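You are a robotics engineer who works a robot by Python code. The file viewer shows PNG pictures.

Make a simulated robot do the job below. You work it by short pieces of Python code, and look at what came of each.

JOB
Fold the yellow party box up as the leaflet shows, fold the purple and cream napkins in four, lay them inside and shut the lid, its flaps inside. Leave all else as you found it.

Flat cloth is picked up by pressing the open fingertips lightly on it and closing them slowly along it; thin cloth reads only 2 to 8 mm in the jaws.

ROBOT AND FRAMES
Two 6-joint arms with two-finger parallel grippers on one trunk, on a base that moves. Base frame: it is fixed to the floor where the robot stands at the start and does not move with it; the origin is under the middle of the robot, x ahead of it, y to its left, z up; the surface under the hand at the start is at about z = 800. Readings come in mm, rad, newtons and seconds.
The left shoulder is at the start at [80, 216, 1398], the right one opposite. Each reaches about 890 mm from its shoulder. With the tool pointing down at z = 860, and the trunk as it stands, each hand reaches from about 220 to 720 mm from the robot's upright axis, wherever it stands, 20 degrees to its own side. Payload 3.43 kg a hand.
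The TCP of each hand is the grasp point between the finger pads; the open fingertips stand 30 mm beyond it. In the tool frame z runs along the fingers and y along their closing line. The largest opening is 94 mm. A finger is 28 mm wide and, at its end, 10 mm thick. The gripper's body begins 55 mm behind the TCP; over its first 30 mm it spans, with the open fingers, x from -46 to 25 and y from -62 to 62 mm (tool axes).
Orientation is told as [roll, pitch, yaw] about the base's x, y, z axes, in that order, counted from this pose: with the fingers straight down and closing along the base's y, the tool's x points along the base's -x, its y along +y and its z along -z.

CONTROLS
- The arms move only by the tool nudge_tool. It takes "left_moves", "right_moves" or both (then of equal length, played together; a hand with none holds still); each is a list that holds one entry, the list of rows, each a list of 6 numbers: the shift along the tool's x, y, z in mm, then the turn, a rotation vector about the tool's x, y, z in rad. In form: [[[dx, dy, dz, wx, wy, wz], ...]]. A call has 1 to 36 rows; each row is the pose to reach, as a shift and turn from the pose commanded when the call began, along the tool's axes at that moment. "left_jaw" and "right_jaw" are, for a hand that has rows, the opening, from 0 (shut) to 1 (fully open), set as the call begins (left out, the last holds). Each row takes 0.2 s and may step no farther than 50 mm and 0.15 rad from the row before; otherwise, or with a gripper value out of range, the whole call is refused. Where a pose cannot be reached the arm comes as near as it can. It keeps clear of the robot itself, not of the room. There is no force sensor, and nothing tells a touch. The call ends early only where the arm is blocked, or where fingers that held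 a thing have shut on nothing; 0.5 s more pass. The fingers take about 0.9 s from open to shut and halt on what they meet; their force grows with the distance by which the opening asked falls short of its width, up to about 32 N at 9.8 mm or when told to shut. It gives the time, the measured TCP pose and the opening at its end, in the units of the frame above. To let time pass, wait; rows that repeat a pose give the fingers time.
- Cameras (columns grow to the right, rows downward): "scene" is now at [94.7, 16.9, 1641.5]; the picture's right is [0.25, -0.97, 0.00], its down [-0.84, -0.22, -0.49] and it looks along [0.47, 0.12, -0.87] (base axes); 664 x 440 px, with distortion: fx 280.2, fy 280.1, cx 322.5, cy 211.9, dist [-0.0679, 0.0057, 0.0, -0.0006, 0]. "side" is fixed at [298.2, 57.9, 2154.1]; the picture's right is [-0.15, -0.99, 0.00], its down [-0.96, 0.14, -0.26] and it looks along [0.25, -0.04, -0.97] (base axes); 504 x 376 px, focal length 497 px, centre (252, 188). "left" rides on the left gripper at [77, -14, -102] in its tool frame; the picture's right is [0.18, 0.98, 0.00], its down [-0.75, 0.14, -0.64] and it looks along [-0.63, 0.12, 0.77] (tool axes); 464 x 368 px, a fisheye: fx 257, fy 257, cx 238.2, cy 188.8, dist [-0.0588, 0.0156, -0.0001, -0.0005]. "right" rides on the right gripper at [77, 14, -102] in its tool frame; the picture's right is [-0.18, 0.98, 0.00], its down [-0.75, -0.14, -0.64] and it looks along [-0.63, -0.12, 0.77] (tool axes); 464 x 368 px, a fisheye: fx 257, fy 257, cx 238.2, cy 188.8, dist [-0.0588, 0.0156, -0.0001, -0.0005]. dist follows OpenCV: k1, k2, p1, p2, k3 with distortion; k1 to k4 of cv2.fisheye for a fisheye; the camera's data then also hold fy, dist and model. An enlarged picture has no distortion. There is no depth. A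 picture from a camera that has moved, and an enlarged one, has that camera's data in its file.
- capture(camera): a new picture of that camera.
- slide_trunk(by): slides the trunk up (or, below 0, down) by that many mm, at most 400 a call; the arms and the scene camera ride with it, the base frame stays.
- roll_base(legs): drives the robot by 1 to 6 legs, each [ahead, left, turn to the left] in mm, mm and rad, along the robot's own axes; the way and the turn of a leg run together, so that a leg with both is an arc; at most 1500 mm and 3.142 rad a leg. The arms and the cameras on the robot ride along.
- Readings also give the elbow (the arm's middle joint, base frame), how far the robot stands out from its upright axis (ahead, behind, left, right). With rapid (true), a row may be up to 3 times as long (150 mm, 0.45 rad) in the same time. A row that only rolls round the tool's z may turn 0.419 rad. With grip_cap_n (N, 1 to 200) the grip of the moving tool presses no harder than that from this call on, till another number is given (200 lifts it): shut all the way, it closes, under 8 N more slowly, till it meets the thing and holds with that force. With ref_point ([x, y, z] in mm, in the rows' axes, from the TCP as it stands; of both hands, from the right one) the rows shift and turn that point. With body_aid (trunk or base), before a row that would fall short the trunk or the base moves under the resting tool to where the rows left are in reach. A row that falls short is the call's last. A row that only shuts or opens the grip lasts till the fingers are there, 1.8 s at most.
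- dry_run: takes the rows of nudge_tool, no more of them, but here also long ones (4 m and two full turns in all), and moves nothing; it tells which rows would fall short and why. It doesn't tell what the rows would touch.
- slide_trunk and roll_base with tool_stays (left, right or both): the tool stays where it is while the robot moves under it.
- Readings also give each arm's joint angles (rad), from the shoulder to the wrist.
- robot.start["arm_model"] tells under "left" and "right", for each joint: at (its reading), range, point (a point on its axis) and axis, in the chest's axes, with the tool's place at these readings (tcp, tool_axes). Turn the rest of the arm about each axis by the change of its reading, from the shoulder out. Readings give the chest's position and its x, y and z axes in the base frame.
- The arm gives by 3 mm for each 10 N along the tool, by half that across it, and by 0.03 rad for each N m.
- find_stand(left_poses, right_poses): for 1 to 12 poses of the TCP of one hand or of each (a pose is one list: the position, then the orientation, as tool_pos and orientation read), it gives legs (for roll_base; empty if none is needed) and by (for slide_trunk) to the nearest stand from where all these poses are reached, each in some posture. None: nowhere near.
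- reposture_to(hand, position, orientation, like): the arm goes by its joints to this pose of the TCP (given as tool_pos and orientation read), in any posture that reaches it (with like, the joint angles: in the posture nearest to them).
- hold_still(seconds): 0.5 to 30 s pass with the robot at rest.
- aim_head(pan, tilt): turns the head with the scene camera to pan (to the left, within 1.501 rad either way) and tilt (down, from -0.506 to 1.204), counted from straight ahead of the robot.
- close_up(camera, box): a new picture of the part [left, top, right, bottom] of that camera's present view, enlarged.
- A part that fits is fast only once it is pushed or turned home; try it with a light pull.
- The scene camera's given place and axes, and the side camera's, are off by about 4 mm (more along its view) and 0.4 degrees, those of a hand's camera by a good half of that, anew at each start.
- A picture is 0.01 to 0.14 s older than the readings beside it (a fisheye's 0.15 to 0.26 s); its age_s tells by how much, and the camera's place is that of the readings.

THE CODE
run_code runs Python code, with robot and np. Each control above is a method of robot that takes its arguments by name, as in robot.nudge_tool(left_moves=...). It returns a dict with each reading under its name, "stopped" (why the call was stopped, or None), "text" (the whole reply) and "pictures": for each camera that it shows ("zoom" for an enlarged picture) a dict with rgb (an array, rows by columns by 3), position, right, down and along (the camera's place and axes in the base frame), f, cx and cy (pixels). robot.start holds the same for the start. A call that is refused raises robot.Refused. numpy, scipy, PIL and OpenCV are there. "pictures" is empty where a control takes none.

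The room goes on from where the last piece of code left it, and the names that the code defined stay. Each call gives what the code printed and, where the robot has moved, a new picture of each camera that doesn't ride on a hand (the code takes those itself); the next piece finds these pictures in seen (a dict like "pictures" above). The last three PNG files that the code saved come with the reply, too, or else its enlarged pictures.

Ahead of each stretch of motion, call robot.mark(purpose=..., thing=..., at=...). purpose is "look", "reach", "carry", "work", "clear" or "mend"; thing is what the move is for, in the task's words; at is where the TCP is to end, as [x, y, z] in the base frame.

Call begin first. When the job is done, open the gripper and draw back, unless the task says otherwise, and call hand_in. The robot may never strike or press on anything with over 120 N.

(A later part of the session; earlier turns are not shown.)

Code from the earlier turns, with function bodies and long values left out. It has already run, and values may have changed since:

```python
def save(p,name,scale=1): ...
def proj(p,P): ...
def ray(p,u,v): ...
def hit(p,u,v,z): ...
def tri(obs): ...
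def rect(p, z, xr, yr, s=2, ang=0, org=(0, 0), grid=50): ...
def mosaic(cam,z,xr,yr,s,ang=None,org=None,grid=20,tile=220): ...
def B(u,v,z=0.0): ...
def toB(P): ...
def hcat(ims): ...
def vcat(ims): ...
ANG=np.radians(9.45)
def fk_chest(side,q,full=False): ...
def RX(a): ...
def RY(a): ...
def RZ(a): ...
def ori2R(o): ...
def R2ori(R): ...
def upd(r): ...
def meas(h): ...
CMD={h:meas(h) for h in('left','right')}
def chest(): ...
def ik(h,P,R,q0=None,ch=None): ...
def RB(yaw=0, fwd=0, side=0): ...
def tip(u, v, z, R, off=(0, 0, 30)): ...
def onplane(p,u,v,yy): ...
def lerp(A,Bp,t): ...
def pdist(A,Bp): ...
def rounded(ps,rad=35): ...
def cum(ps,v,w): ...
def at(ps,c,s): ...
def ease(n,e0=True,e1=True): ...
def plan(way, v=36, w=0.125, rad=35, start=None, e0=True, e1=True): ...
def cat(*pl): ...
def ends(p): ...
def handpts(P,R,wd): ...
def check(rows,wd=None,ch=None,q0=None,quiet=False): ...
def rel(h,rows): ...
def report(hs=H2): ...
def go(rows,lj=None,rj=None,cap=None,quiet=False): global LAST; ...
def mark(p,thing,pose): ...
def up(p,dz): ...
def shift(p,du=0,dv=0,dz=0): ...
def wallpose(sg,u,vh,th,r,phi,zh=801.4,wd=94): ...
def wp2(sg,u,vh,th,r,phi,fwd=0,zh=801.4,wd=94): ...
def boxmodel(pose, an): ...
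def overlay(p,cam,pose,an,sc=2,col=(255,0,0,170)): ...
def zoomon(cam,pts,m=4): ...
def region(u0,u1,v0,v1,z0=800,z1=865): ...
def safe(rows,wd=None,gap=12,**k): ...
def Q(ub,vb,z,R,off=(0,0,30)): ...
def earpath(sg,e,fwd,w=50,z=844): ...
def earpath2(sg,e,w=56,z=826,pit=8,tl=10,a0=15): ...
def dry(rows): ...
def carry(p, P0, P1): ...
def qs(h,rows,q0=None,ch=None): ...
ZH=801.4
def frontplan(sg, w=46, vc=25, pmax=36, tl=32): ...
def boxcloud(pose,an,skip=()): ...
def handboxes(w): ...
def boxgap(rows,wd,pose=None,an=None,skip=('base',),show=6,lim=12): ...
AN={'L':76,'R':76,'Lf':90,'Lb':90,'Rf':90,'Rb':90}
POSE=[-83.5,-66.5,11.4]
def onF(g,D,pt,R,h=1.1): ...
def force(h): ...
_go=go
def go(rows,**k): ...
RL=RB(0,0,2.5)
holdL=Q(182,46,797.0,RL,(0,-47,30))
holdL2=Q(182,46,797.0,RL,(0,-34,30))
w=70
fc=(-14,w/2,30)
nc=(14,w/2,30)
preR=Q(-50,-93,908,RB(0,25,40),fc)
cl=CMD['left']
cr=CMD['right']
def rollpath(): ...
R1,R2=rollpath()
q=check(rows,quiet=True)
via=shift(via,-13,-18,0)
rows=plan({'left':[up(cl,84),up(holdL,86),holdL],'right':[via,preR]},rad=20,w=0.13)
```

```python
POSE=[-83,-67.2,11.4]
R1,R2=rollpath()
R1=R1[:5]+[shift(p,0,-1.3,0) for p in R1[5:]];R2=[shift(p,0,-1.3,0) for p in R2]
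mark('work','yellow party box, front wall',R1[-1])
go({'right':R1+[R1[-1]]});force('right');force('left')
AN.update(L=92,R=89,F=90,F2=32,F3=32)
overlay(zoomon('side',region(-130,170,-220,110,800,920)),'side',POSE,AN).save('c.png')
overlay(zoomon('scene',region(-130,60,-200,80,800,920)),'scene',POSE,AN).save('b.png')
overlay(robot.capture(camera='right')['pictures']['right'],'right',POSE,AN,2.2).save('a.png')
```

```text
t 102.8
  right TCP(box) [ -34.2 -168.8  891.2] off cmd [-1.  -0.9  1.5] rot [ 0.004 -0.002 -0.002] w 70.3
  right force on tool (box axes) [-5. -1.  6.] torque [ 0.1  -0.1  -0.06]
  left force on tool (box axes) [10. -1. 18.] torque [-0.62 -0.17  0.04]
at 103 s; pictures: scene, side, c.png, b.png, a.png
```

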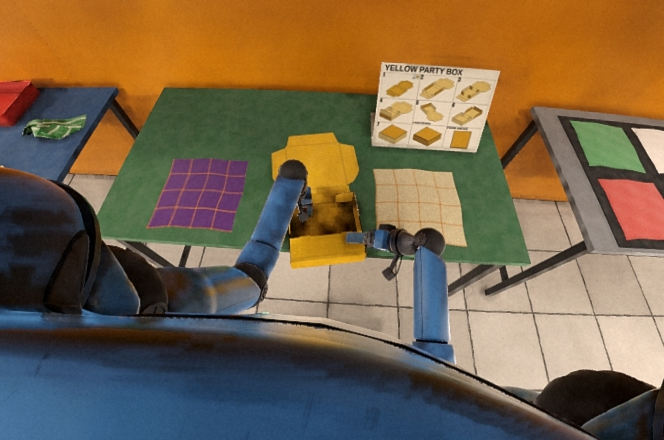

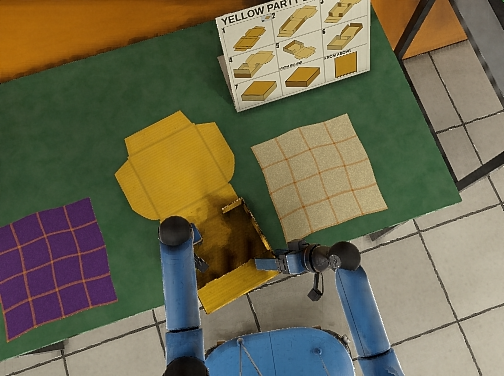

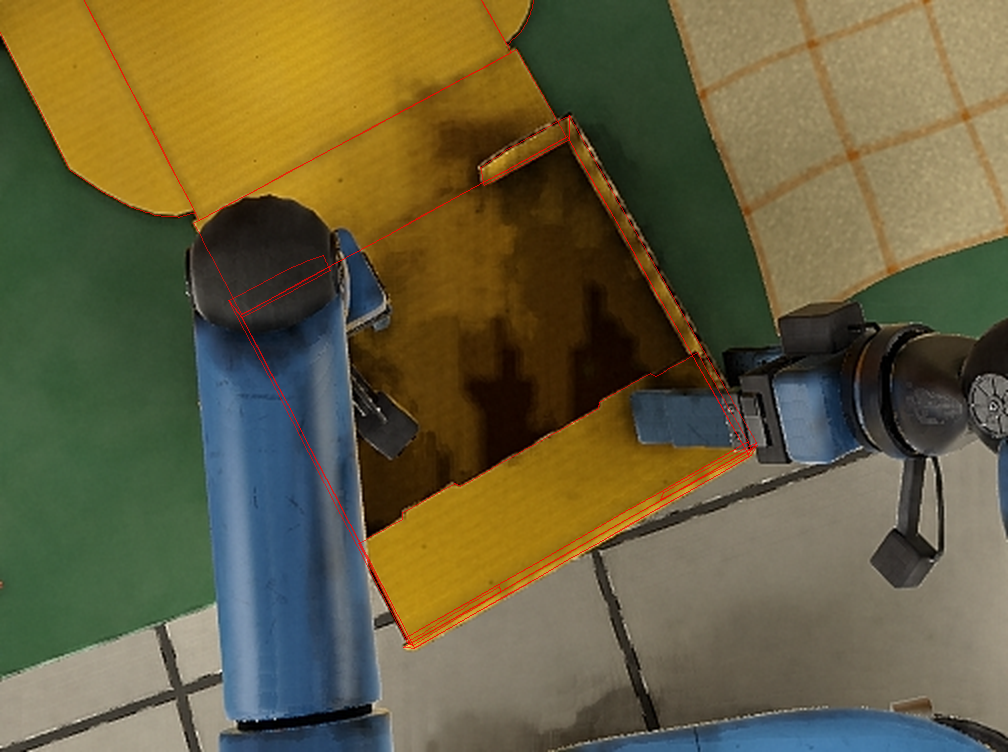

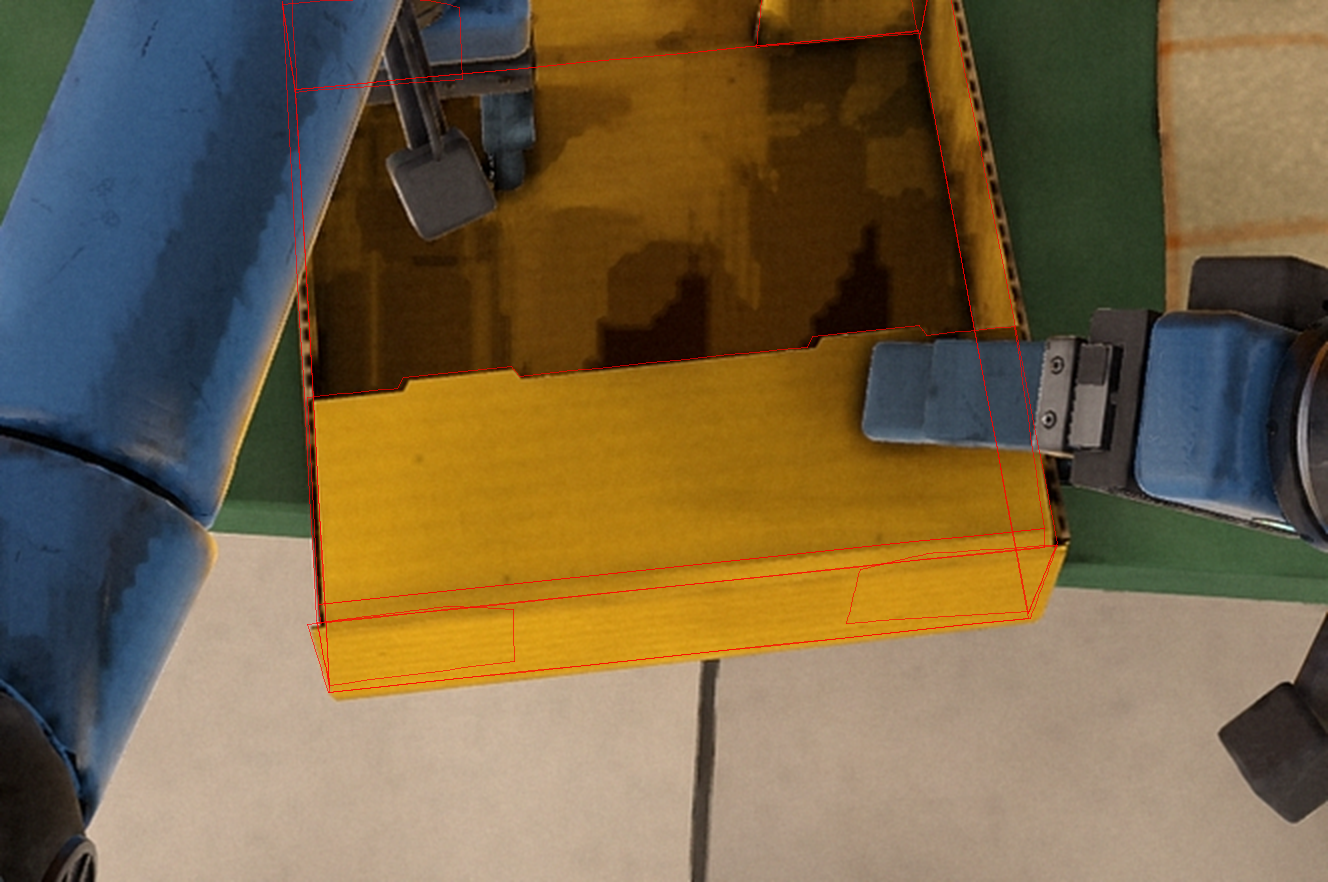

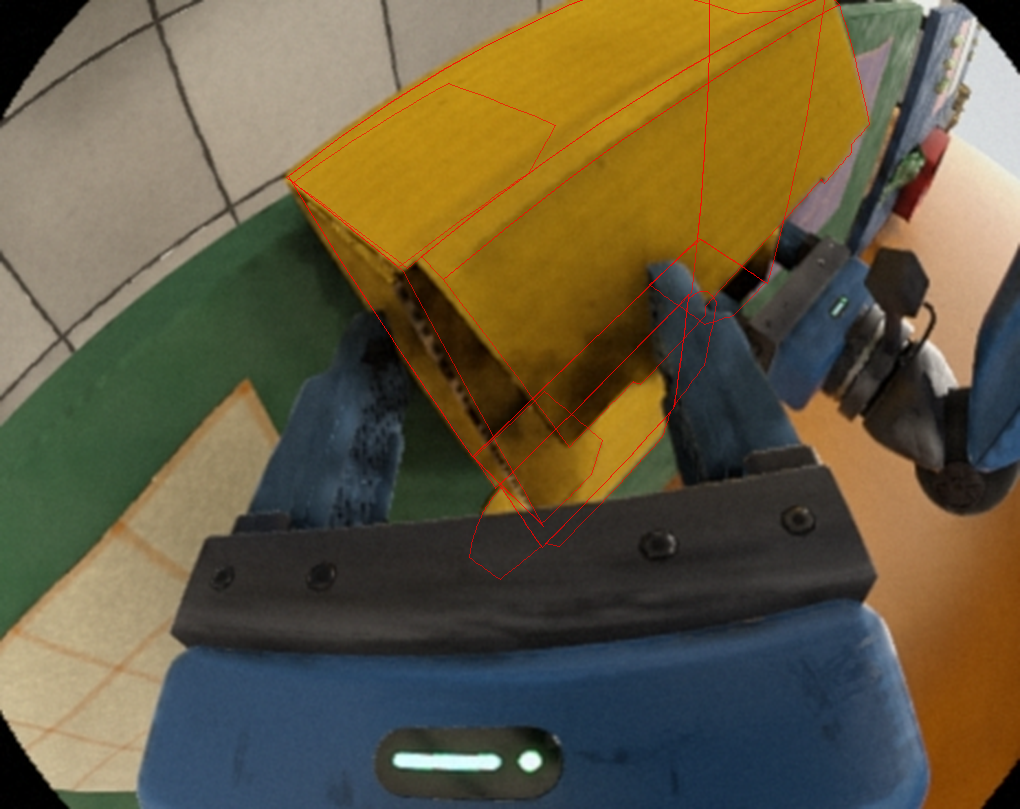

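```python
R2b=[shift(p,0,0.9,0) for p in R2]
mark('work','yellow party box, inner front wall',R2b[-1])
go({'right':R2b+[R2b[-1]]});force('right');force('left')
AN.update(F2=61,F3=61)
overlay(zoomon('side',region(-130,170,-220,110,800,920)),'side',POSE,AN).save('c.png')
overlay(zoomon('scene',region(-130,60,-200,80,800,920)),'scene',POSE,AN).save('b.png')
overlay(robot.capture(camera='right')['pictures']['right'],'right',POSE,AN,2.2).save('a.png')
```

```text
t 104.6
  right TCP(box) [ -10.8 -147.2  861.8] off cmd [ 0.7 -0.5  3.1] rot [ 0.004  0.004 -0.003] w 70.1
  right force on tool (box axes) [ 4. -0. 11.] torque [ 0.17  0.07 -0.1 ]
  left force on tool (box axes) [11.  1. 18.] torque [-0.62 -0.17  0.04]
at 105 s; pictures: scene, side, c.png, b.png, a.png
```

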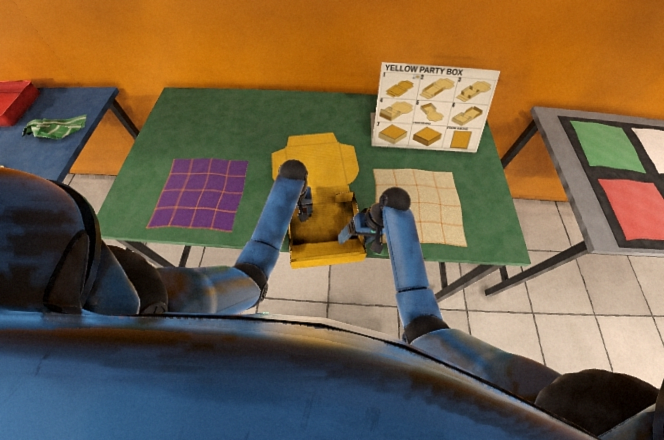

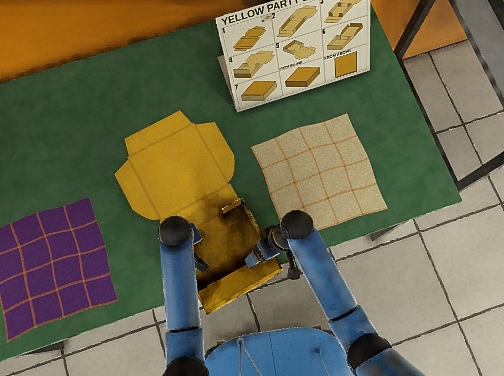

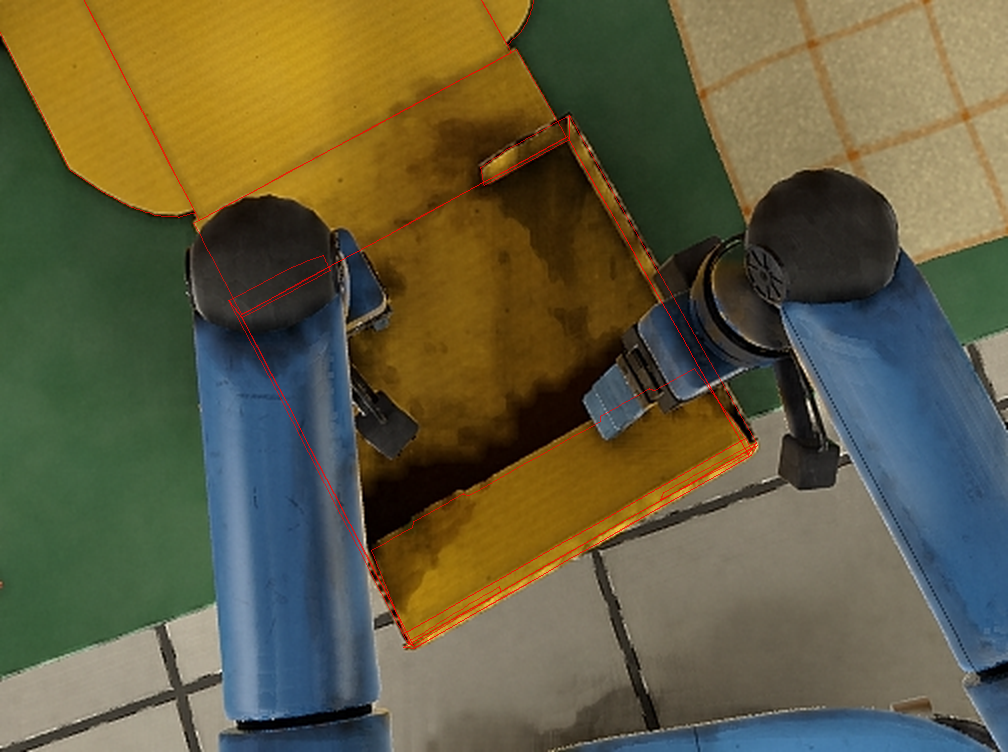

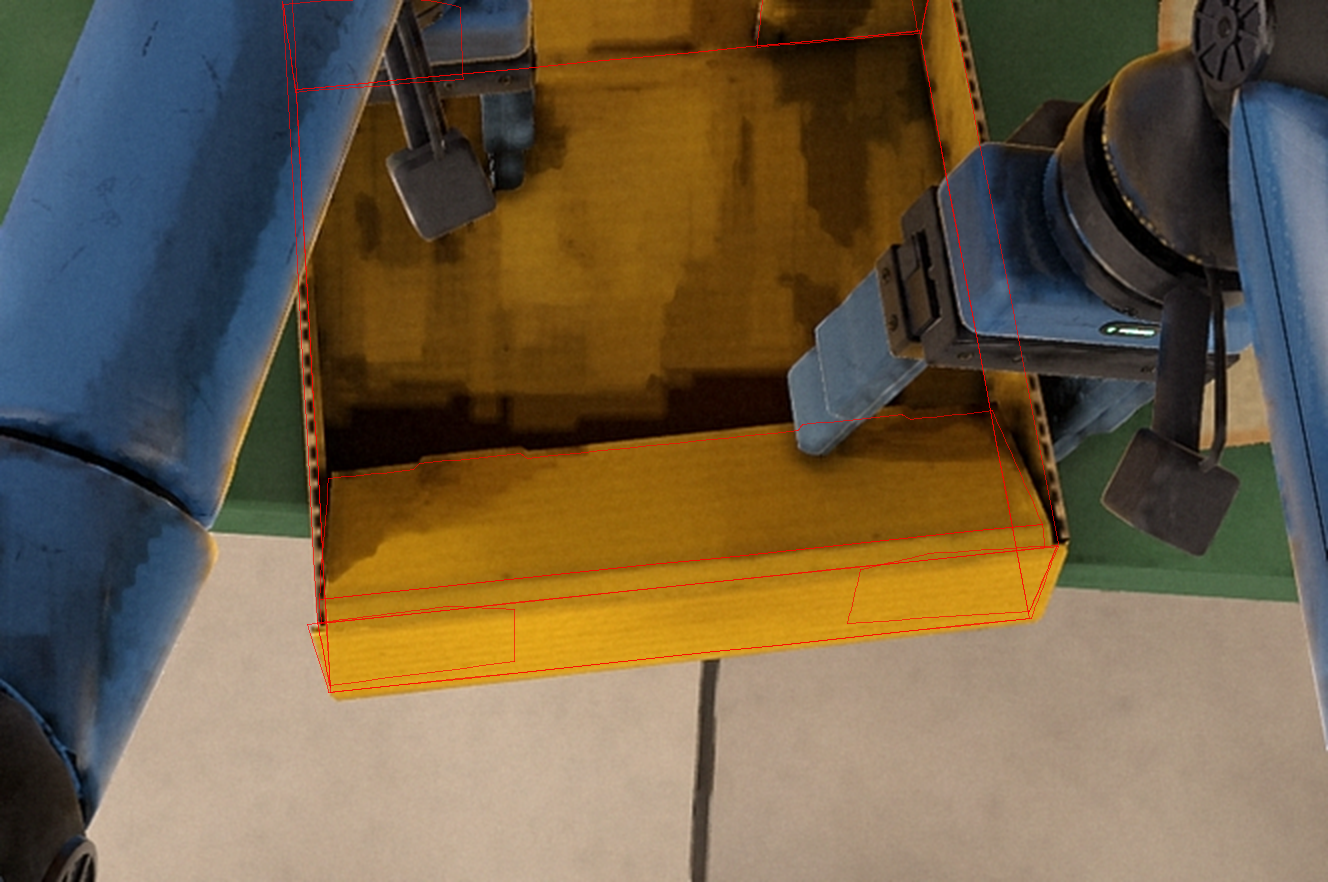

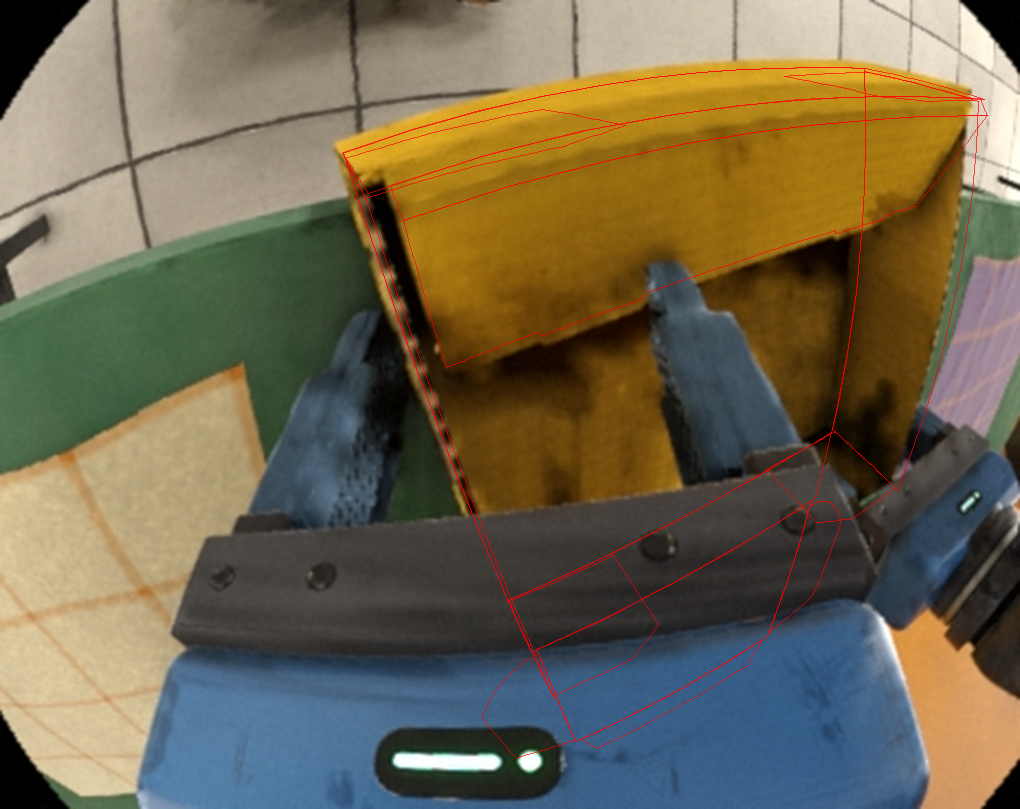

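```python
cr=CMD['right']
sw=[]
for ub,vb,z,yaw,tl in((40,-54,843,0,16),(39.5,-61,842,-2,10),(39,-66,841,-7,4),(38.5,-69,840,-16,0),(38,-70,839,-36,0),(37.5,-69,838,-56,0),(37,-65,837,-74,0),(36,-60,836,-90,0)):
    sw.append(Q(ub,vb,z,RB(yaw,0,tl),nc))
print([np.round(pdist(a,b),2) for a,b in zip([cr]+sw,sw)])
boxgap({'right':sw},{'right':70},skip=('base','F3'));safe({'right':sw})
if dry({'right':sw}):
    go({'right':sw});force('right')
    AN.update(F2=68,F3=68)
    overlay(zoomon('scene',region(-130,60,-200,80,800,920)),'scene',POSE,AN).save('b.png')
    overlay(robot.capture(camera='right')['pictures']['right'],'right',POSE,AN,2.2).save('a.png')
```

```text
[array([5.2, 0.1]), array([6.36, 0.11]), array([5.76, 0.14]), array([6.84, 0.17]), array([13.59,  0.35]), array([14.01,  0.35]), array([15.15,  0.31]), array([15.45,  0.28])]
 boxgap right ['0:9 tip/R']
rows 8 hand gap 47@7 arm gap 60@7 {'right': ('err 0.0 margin 0.22 dq 0.37 zmin 821', [-0.59, 0.08, 0.0, 1.71, 0.0, -1.78, 1.8])}
dry: every row is in reach
Traceback (most recent call last):
  File "code68", line 9, in <module>
    go({'right':sw});force('right')
    ~~^^^^^^^^^^^^^^
  File "code63", line 5, in go
    ok=_go(rows,**k)
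  File "code10", line 91, in go
    r=robot.nudge_tool(**kw);upd(r)
Refused: row 4 steps farther than a row can; nothing moved
at 105 s; pictures: scene, side
```

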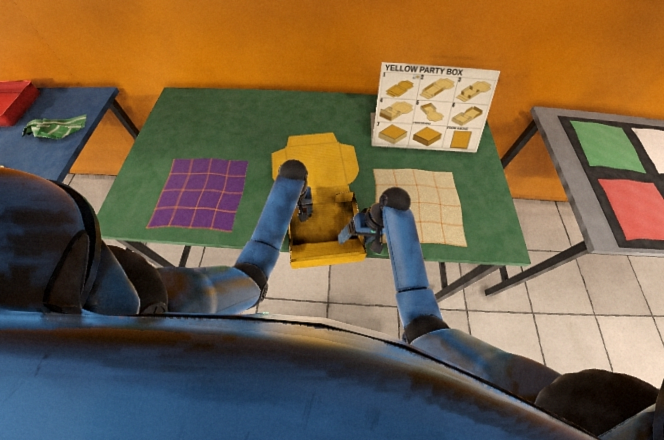

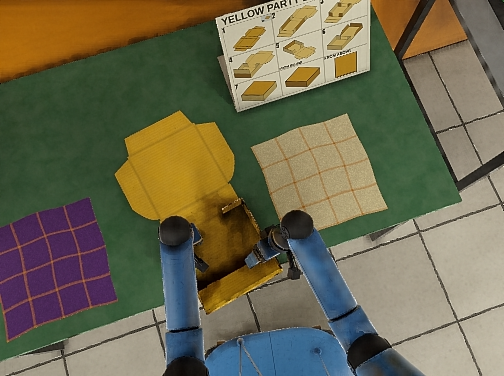

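```python
def dense(start,poses,pv=(0,0,0),v=45,w=0.14):
    pv=np.array(pv,float);out=[];a=start
    for b in poses:
        d,an=pdist(a,b);n=max(1,int(np.ceil(max(d/v,an/w))))
        A_=(a[0]+a[1]@pv,a[1]);B_=(b[0]+b[1]@pv,b[1])
        for i in range(1,n+1):
            p=lerp(A_,B_,i/n);out.append((p[0]-p[1]@pv,p[1]))
        a=b
    return out
sw2=dense(cr,sw,nc,w=0.147)
boxgap({'right':sw2},{'right':70},skip=('base','F3'))
go({'right':sw2});force('right')
AN.update(F2=68,F3=68)
overlay(zoomon('scene',region(-130,60,-200,80,800,920)),'scene',POSE,AN).save('b.png')
overlay(robot.capture(camera='right')['pictures']['right'],'right',POSE,AN,2.2).save('a.png')
```

```text
boxgap right ['0:9 tip/R']
t 108.2
  right TCP(box) [ -66.6 -139.3  867.7] off cmd [0.8 0.2 1.7] rot [ 0.001 -0.009 -0.003] w 70.5
  right force on tool (box axes) [6. 0. 6.] torque [-0.07 -0.3  -0.1 ]
at 108 s; pictures: scene, side, b.png, a.png
```

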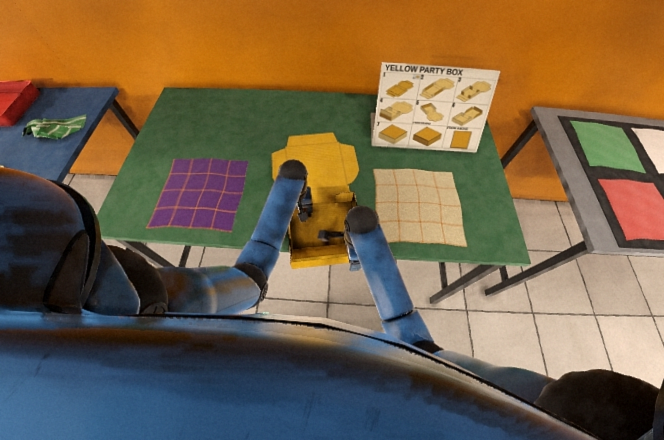

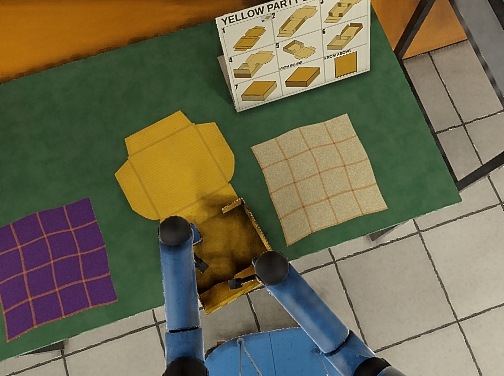

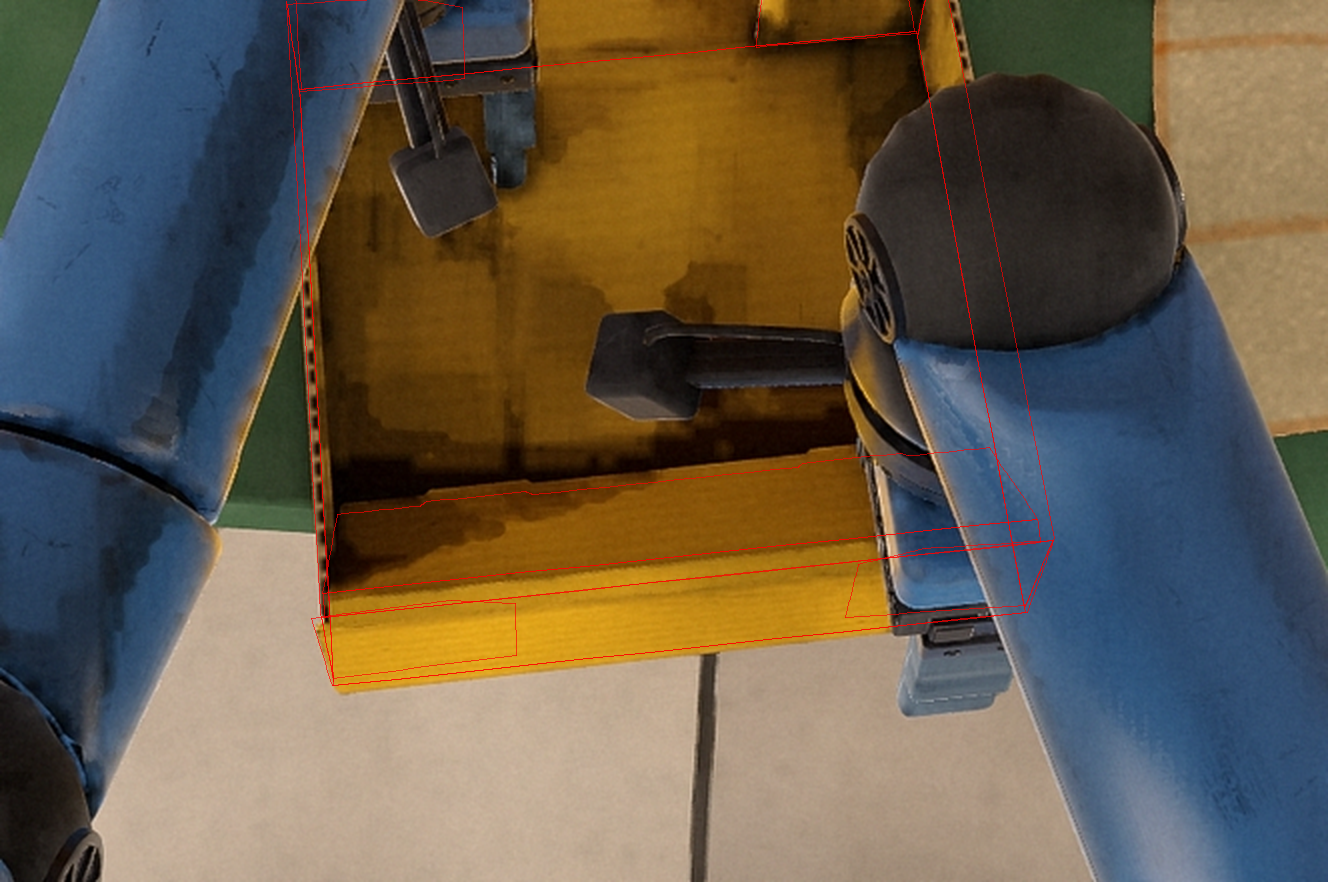

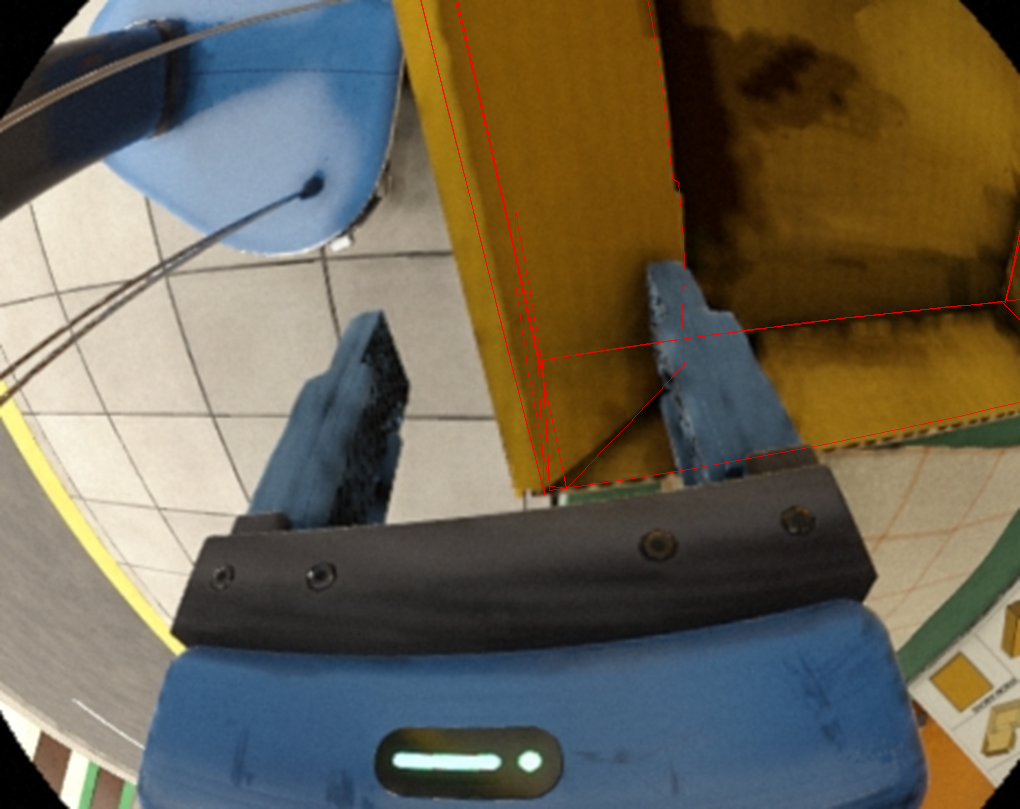

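```python
Rq=RB(-90,0,0)
def SQ(ub,z):return Q(ub,-74,z,Rq,(0,0,30))
go({'right':[SQ(1,836),SQ(5,835.5),SQ(11,834),SQ(14.3,831)]},rj=34);force('right')
go({'right':[SQ(12,828),SQ(8.5,825),SQ(7.3,823)]},rj=20);force('right')
AN.update(F2=84,F3=84)
overlay(robot.capture(camera='right')['pictures']['right'],'right',POSE,AN,2.2).save('a.png')
z=robot.close_up(camera='left',box=[100,0,464,200])['pictures']['zoom'];save(z,'b.png',2)
```

```text
t 110.0
  right TCP(box) [ -58.7 -137.4  865. ] off cmd [-4.4 -0.5  4. ] rot [-0.003  0.001 -0.002] w 36.5
  right force on tool (box axes) [-29.   3.  13.] torque [-0.07  0.07 -0.07]
t 110.9
  right TCP(box) [ -62.6 -138.   857.4] off cmd [-1.4  0.3  4.4] rot [ 0.004 -0.001  0.003] w 22.4
  right force on tool (box axes) [-8.  4. 15.] torque [ 0.1  -0.07  0.1 ]
at 111 s; pictures: scene, side, a.png, b.png
```

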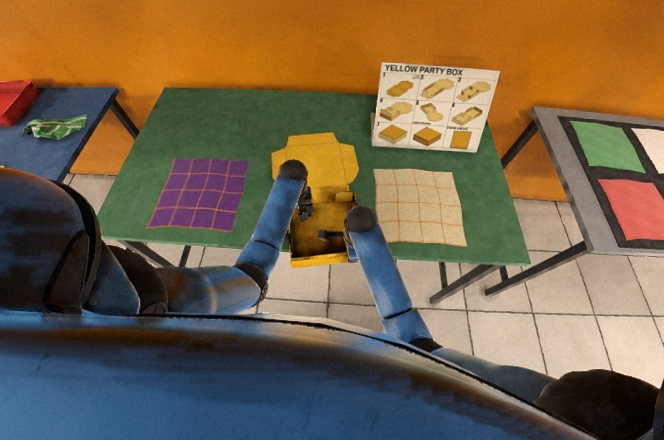

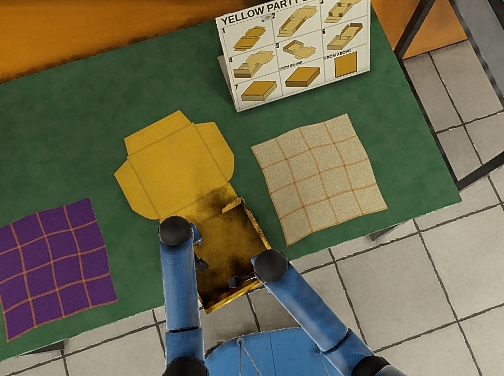

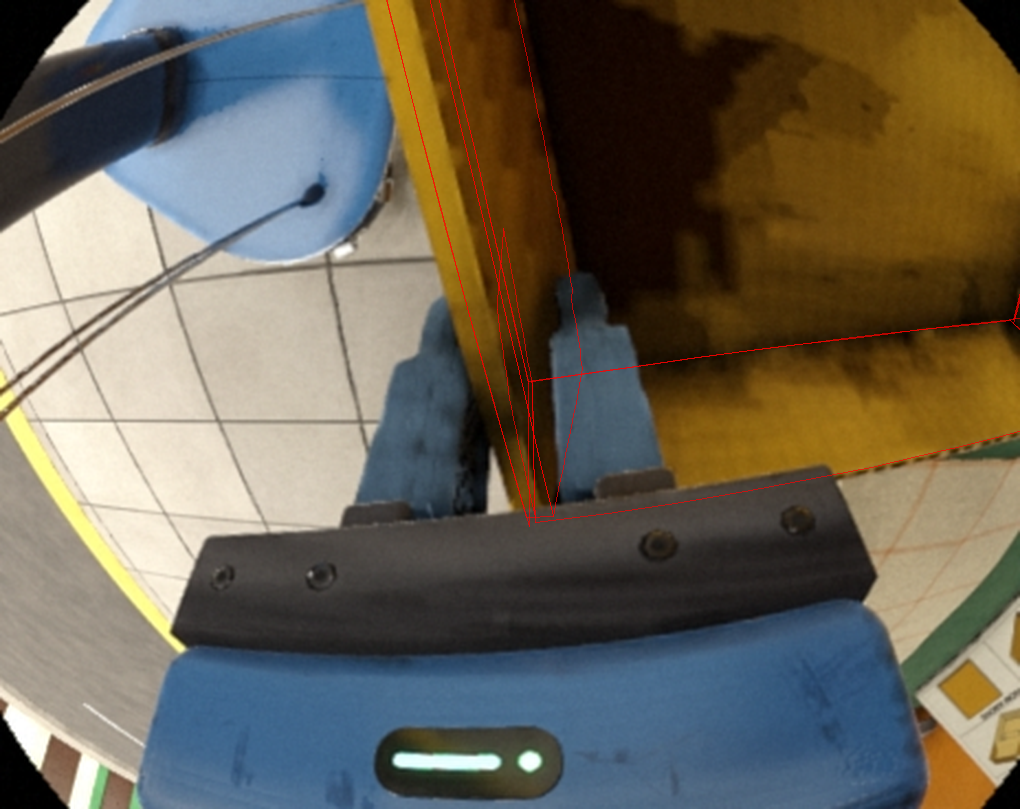

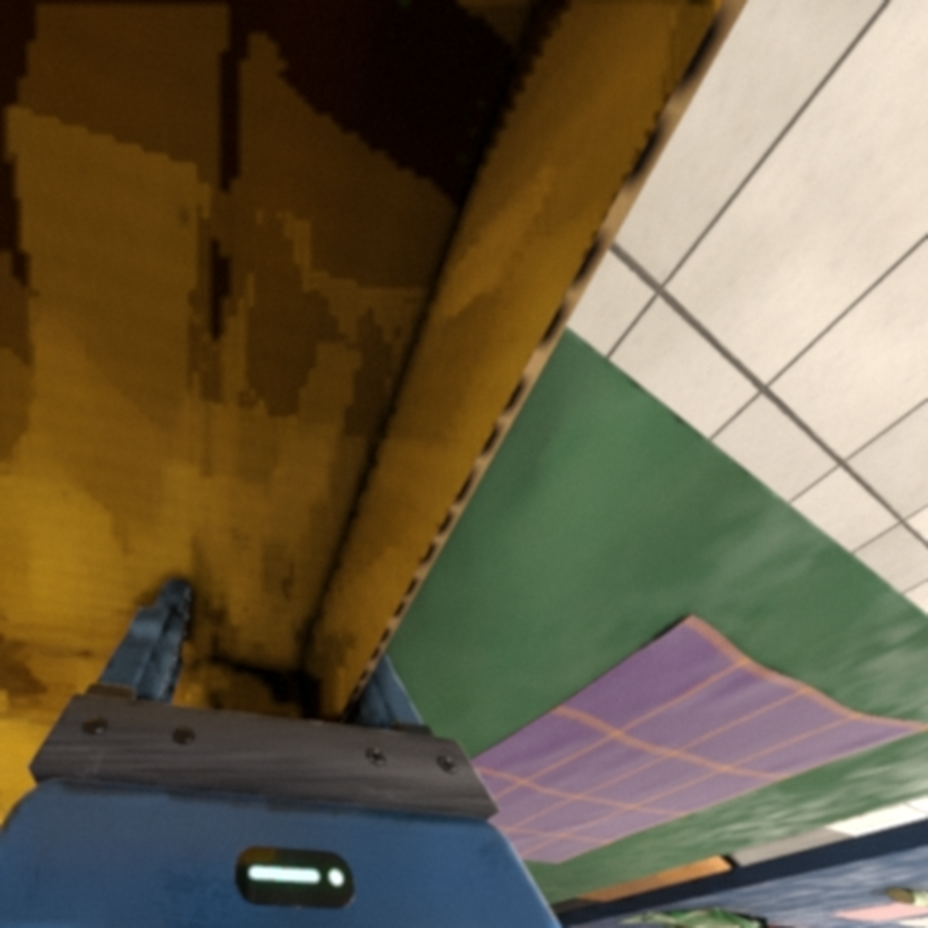

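```python
mark('work','yellow party box, tabs into slots',SQ(1.5,820))
go({'right':[SQ(5,823),SQ(2.5,823),SQ(1.5,823),SQ(1.5,823),SQ(1.5,823)]},rj=0);force('right')
print(LAST['text'])
AN.update(F2=90,F3=90)
z=robot.capture(camera='right')['pictures']['right'];z['rgb']=(255*(z['rgb']/255.)**0.6).astype(np.uint8)
overlay(z,'right',POSE,AN,2.2).save('a.png')
z=zoomon('side',region(-120,-20,-180,60,800,870));z['rgb']=(255*(z['rgb']/255.)**0.6).astype(np.uint8);save(z,'b.png',2)
```

```text
t 112.2
  right TCP(box) [ -66.1 -138.8  855.8] off cmd [0.8 0.6 2.8] rot [ 0.009 -0.017  0.003] w 13.9
  right force on tool (box axes) [6. 3. 9.] torque [ 0.07 -0.63  0.1 ]
clock: 112.2
left_tool_pos: [512.6, 207.2, 833.9]
left_orientation: [0.024, -0.01, 0.37]
left_width: 68.4
left_joint angles: [-0.031, 0.218, 0.0, 1.426, -0.026, -1.644, 0.4]
left_elbow: [194.0, 212.0, 1052.0]
right_tool_pos: [397.2, -0.7, 855.8]
right_orientation: [0.019, 0.002, -1.204]
right_width: 13.9
right_joint angles: [-0.597, 0.068, 0.0, 1.686, -0.003, -1.737, 1.801]
right_elbow: [131.0, -181.0, 1039.0]
right joints allow a turn about the tool's z of: [1.047, -4.712]
trunk travel left (down, up): [-729.0, 111.0]
robot x, y, heading: [0.3, -1.8, 0.002]
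stands out: [560.0, 330.0, 300.0, 310.0]
chest position: [-1.5, -0.5, 1397.9]
chest axes: [[1.0, 0.0, 0.0013], [0.0, 1.0, 0.0004], [-0.0013, -0.0004, 1.0]]
head pan, tilt: [0.255, 1.061]
at 112 s; pictures: scene, side, a.png, b.png
```

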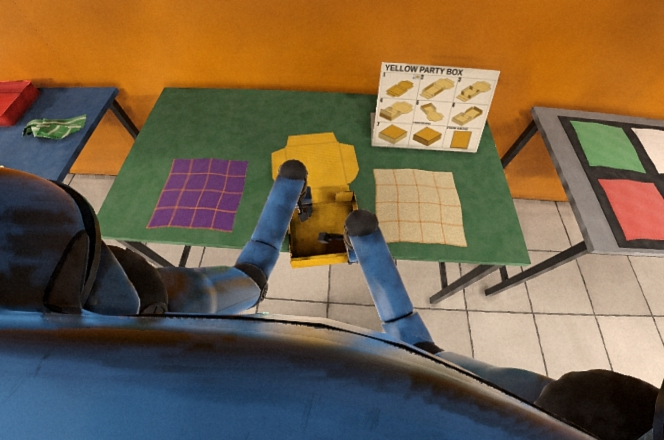

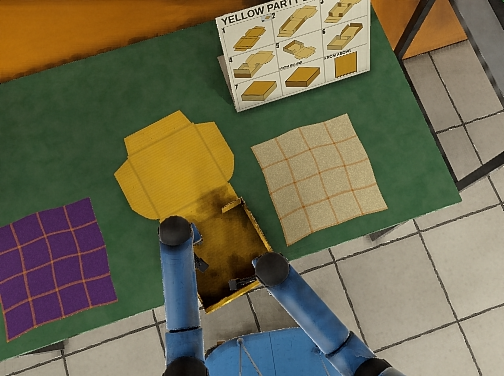

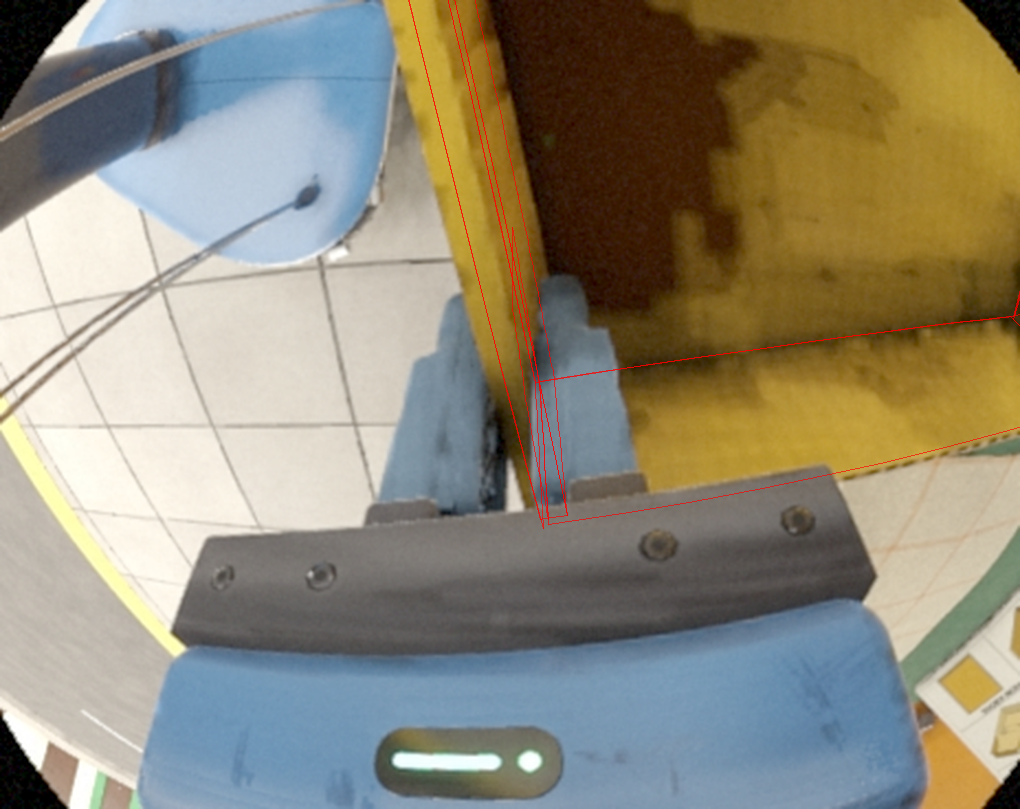

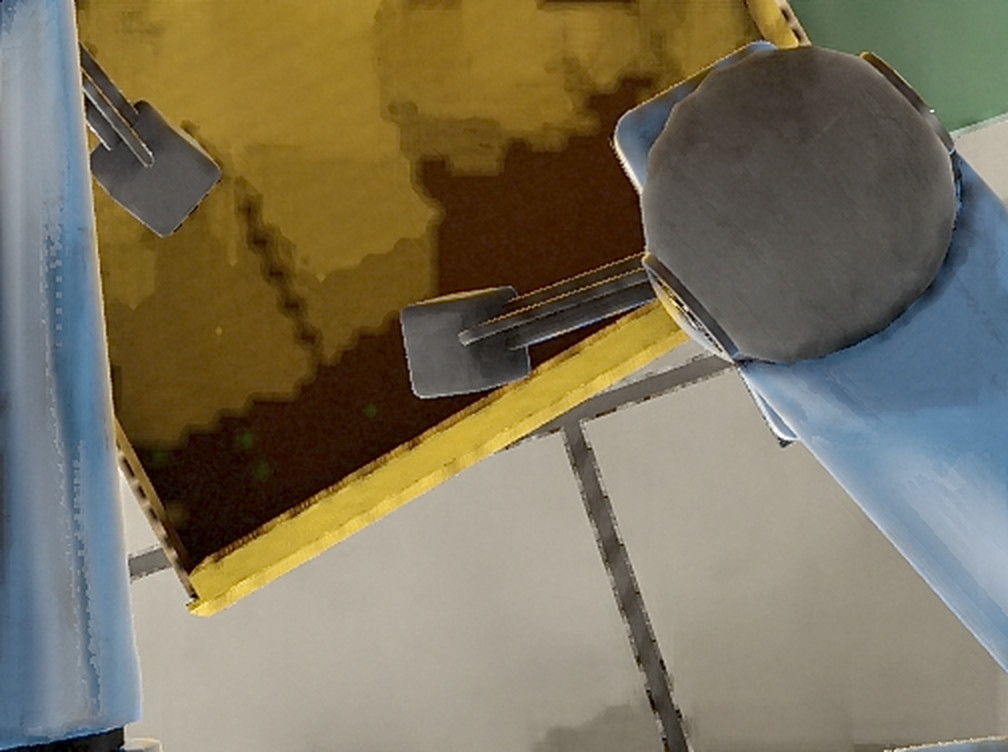

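```python
r=robot.hold_still(seconds=1);upd(r);report();force('right');print([l for l in r['text'].split('\n') if ':' not in l or 'click' in l])
def gam(p,g=0.6):
    p=dict(p);p['rgb']=(255*(p['rgb']/255.)**g).astype(np.uint8);return p
z=robot.close_up(camera='right',box=[170,0,300,235])['pictures']['zoom']
overlay(gam(z),'right',POSE,AN,2.2).save('a.png')
save(gam(zoomon('scene',region(-120,-70,0,60,800,870)),0.7),'b.png',2)
```

```text
left TCP(box) [ 81.9  47.3 833.9] off cmd [2.5 0.7 5.4] rot [-0.015 -0.016  0.006] w 68.4
  right TCP(box) [ -66.2 -138.8  855.8] off cmd [0.7 0.7 2.8] rot [ 0.007 -0.018  0.003] w 13.9
  right force on tool (box axes) [6. 3. 9.] torque [ 0.   -0.63  0.1 ]
[]
at 113 s; pictures: scene, side, a.png, b.png
```

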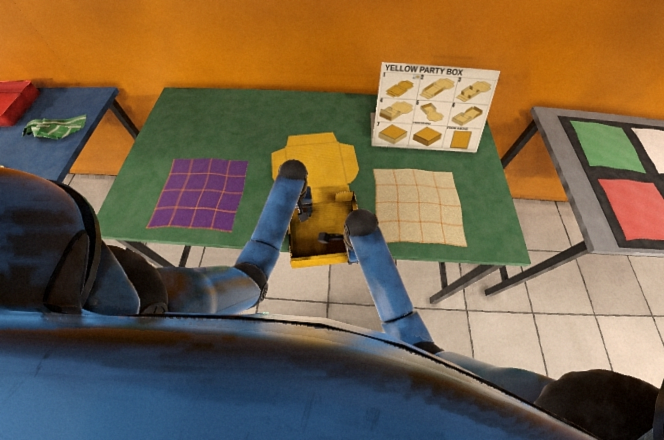

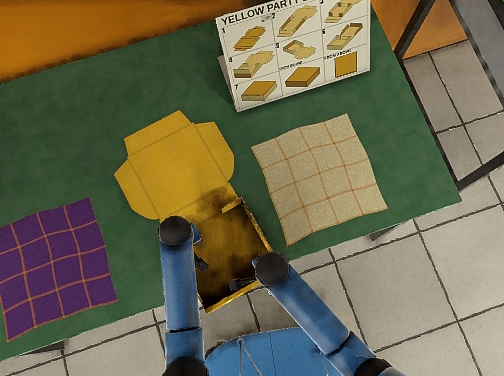

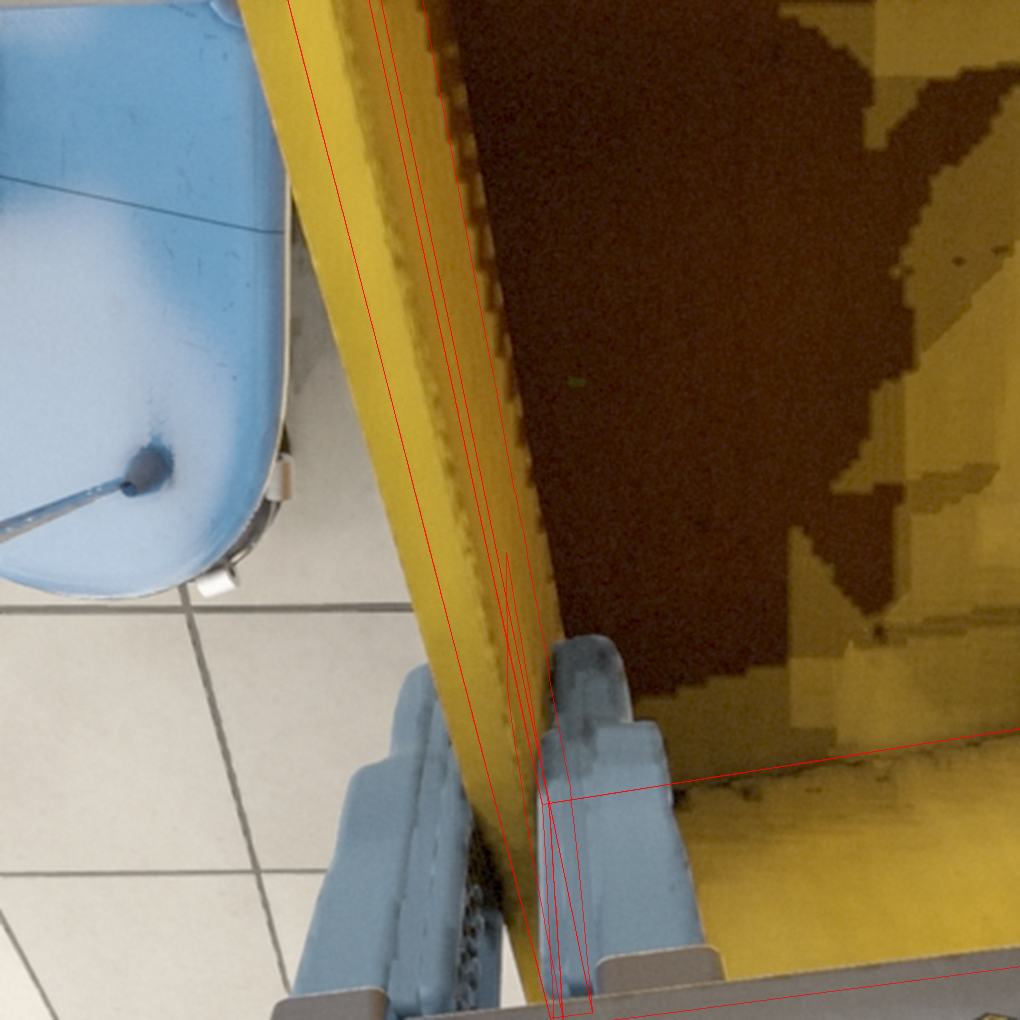

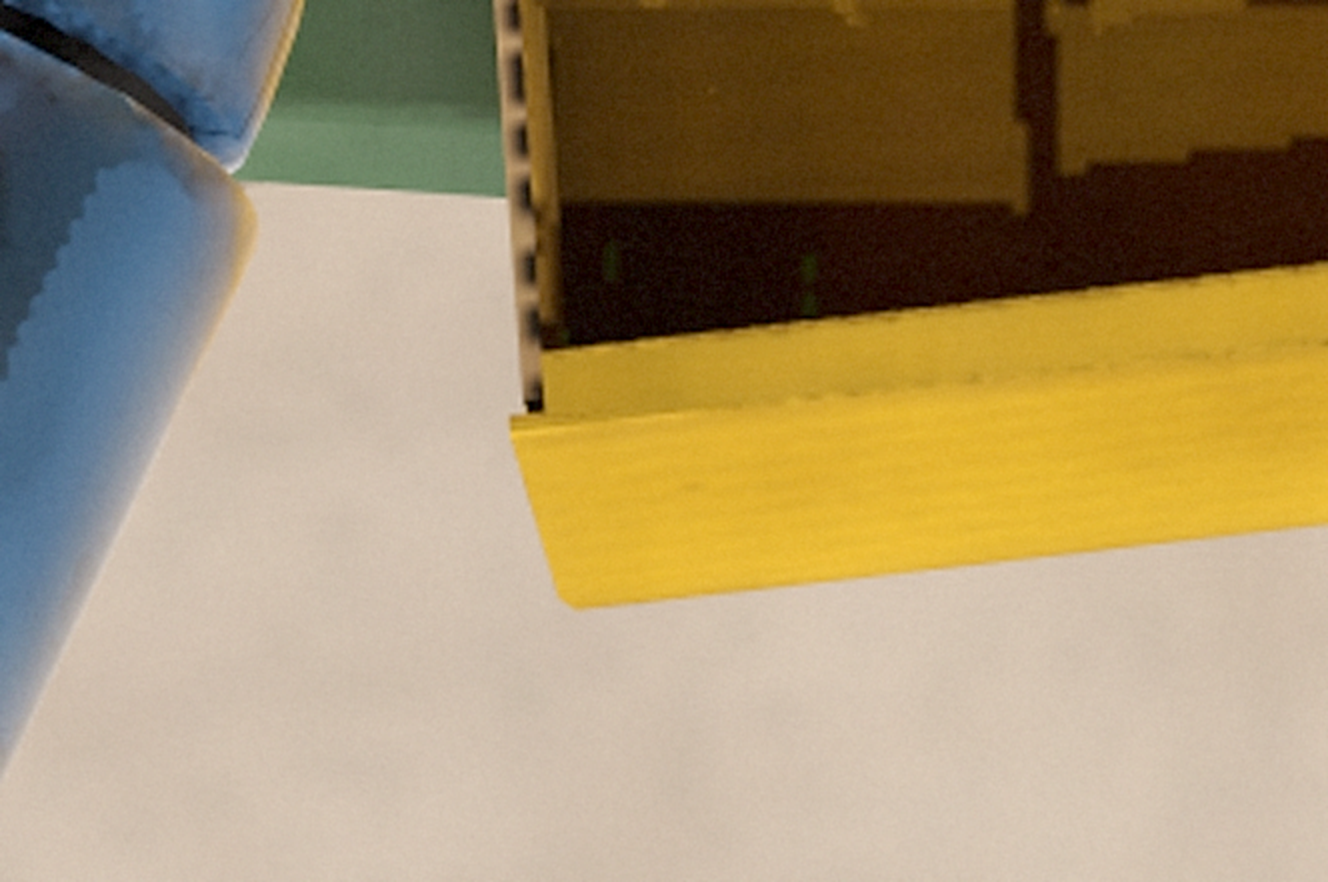

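```python
go({'right':[SQ(1.5,825),SQ(1.5,827),SQ(1.5,828.5),SQ(1.5,828.5),SQ(1.5,828.5)]},rj=0);force('right');force('left')
print([l for l in LAST['text'].split('\n') if 'click' in l])
z=robot.close_up(camera='right',box=[170,0,300,235])['pictures']['zoom']
overlay(gam(z),'right',POSE,AN,2.2).save('a.png')
```

```text
t 114.3
  right TCP(box) [ -67.5 -138.7  857.1] off cmd [-0.6  0.8 -1.4] rot [-0.002 -0.001  0.001] w 12.9
  right force on tool (box axes) [-3.  6. -5.] torque [-0.07 -0.    0.03]
  left force on tool (box axes) [17.  2. 18.] torque [-0.69 -0.1   0.07]
[]
at 114 s; pictures: scene, side, a.png
```

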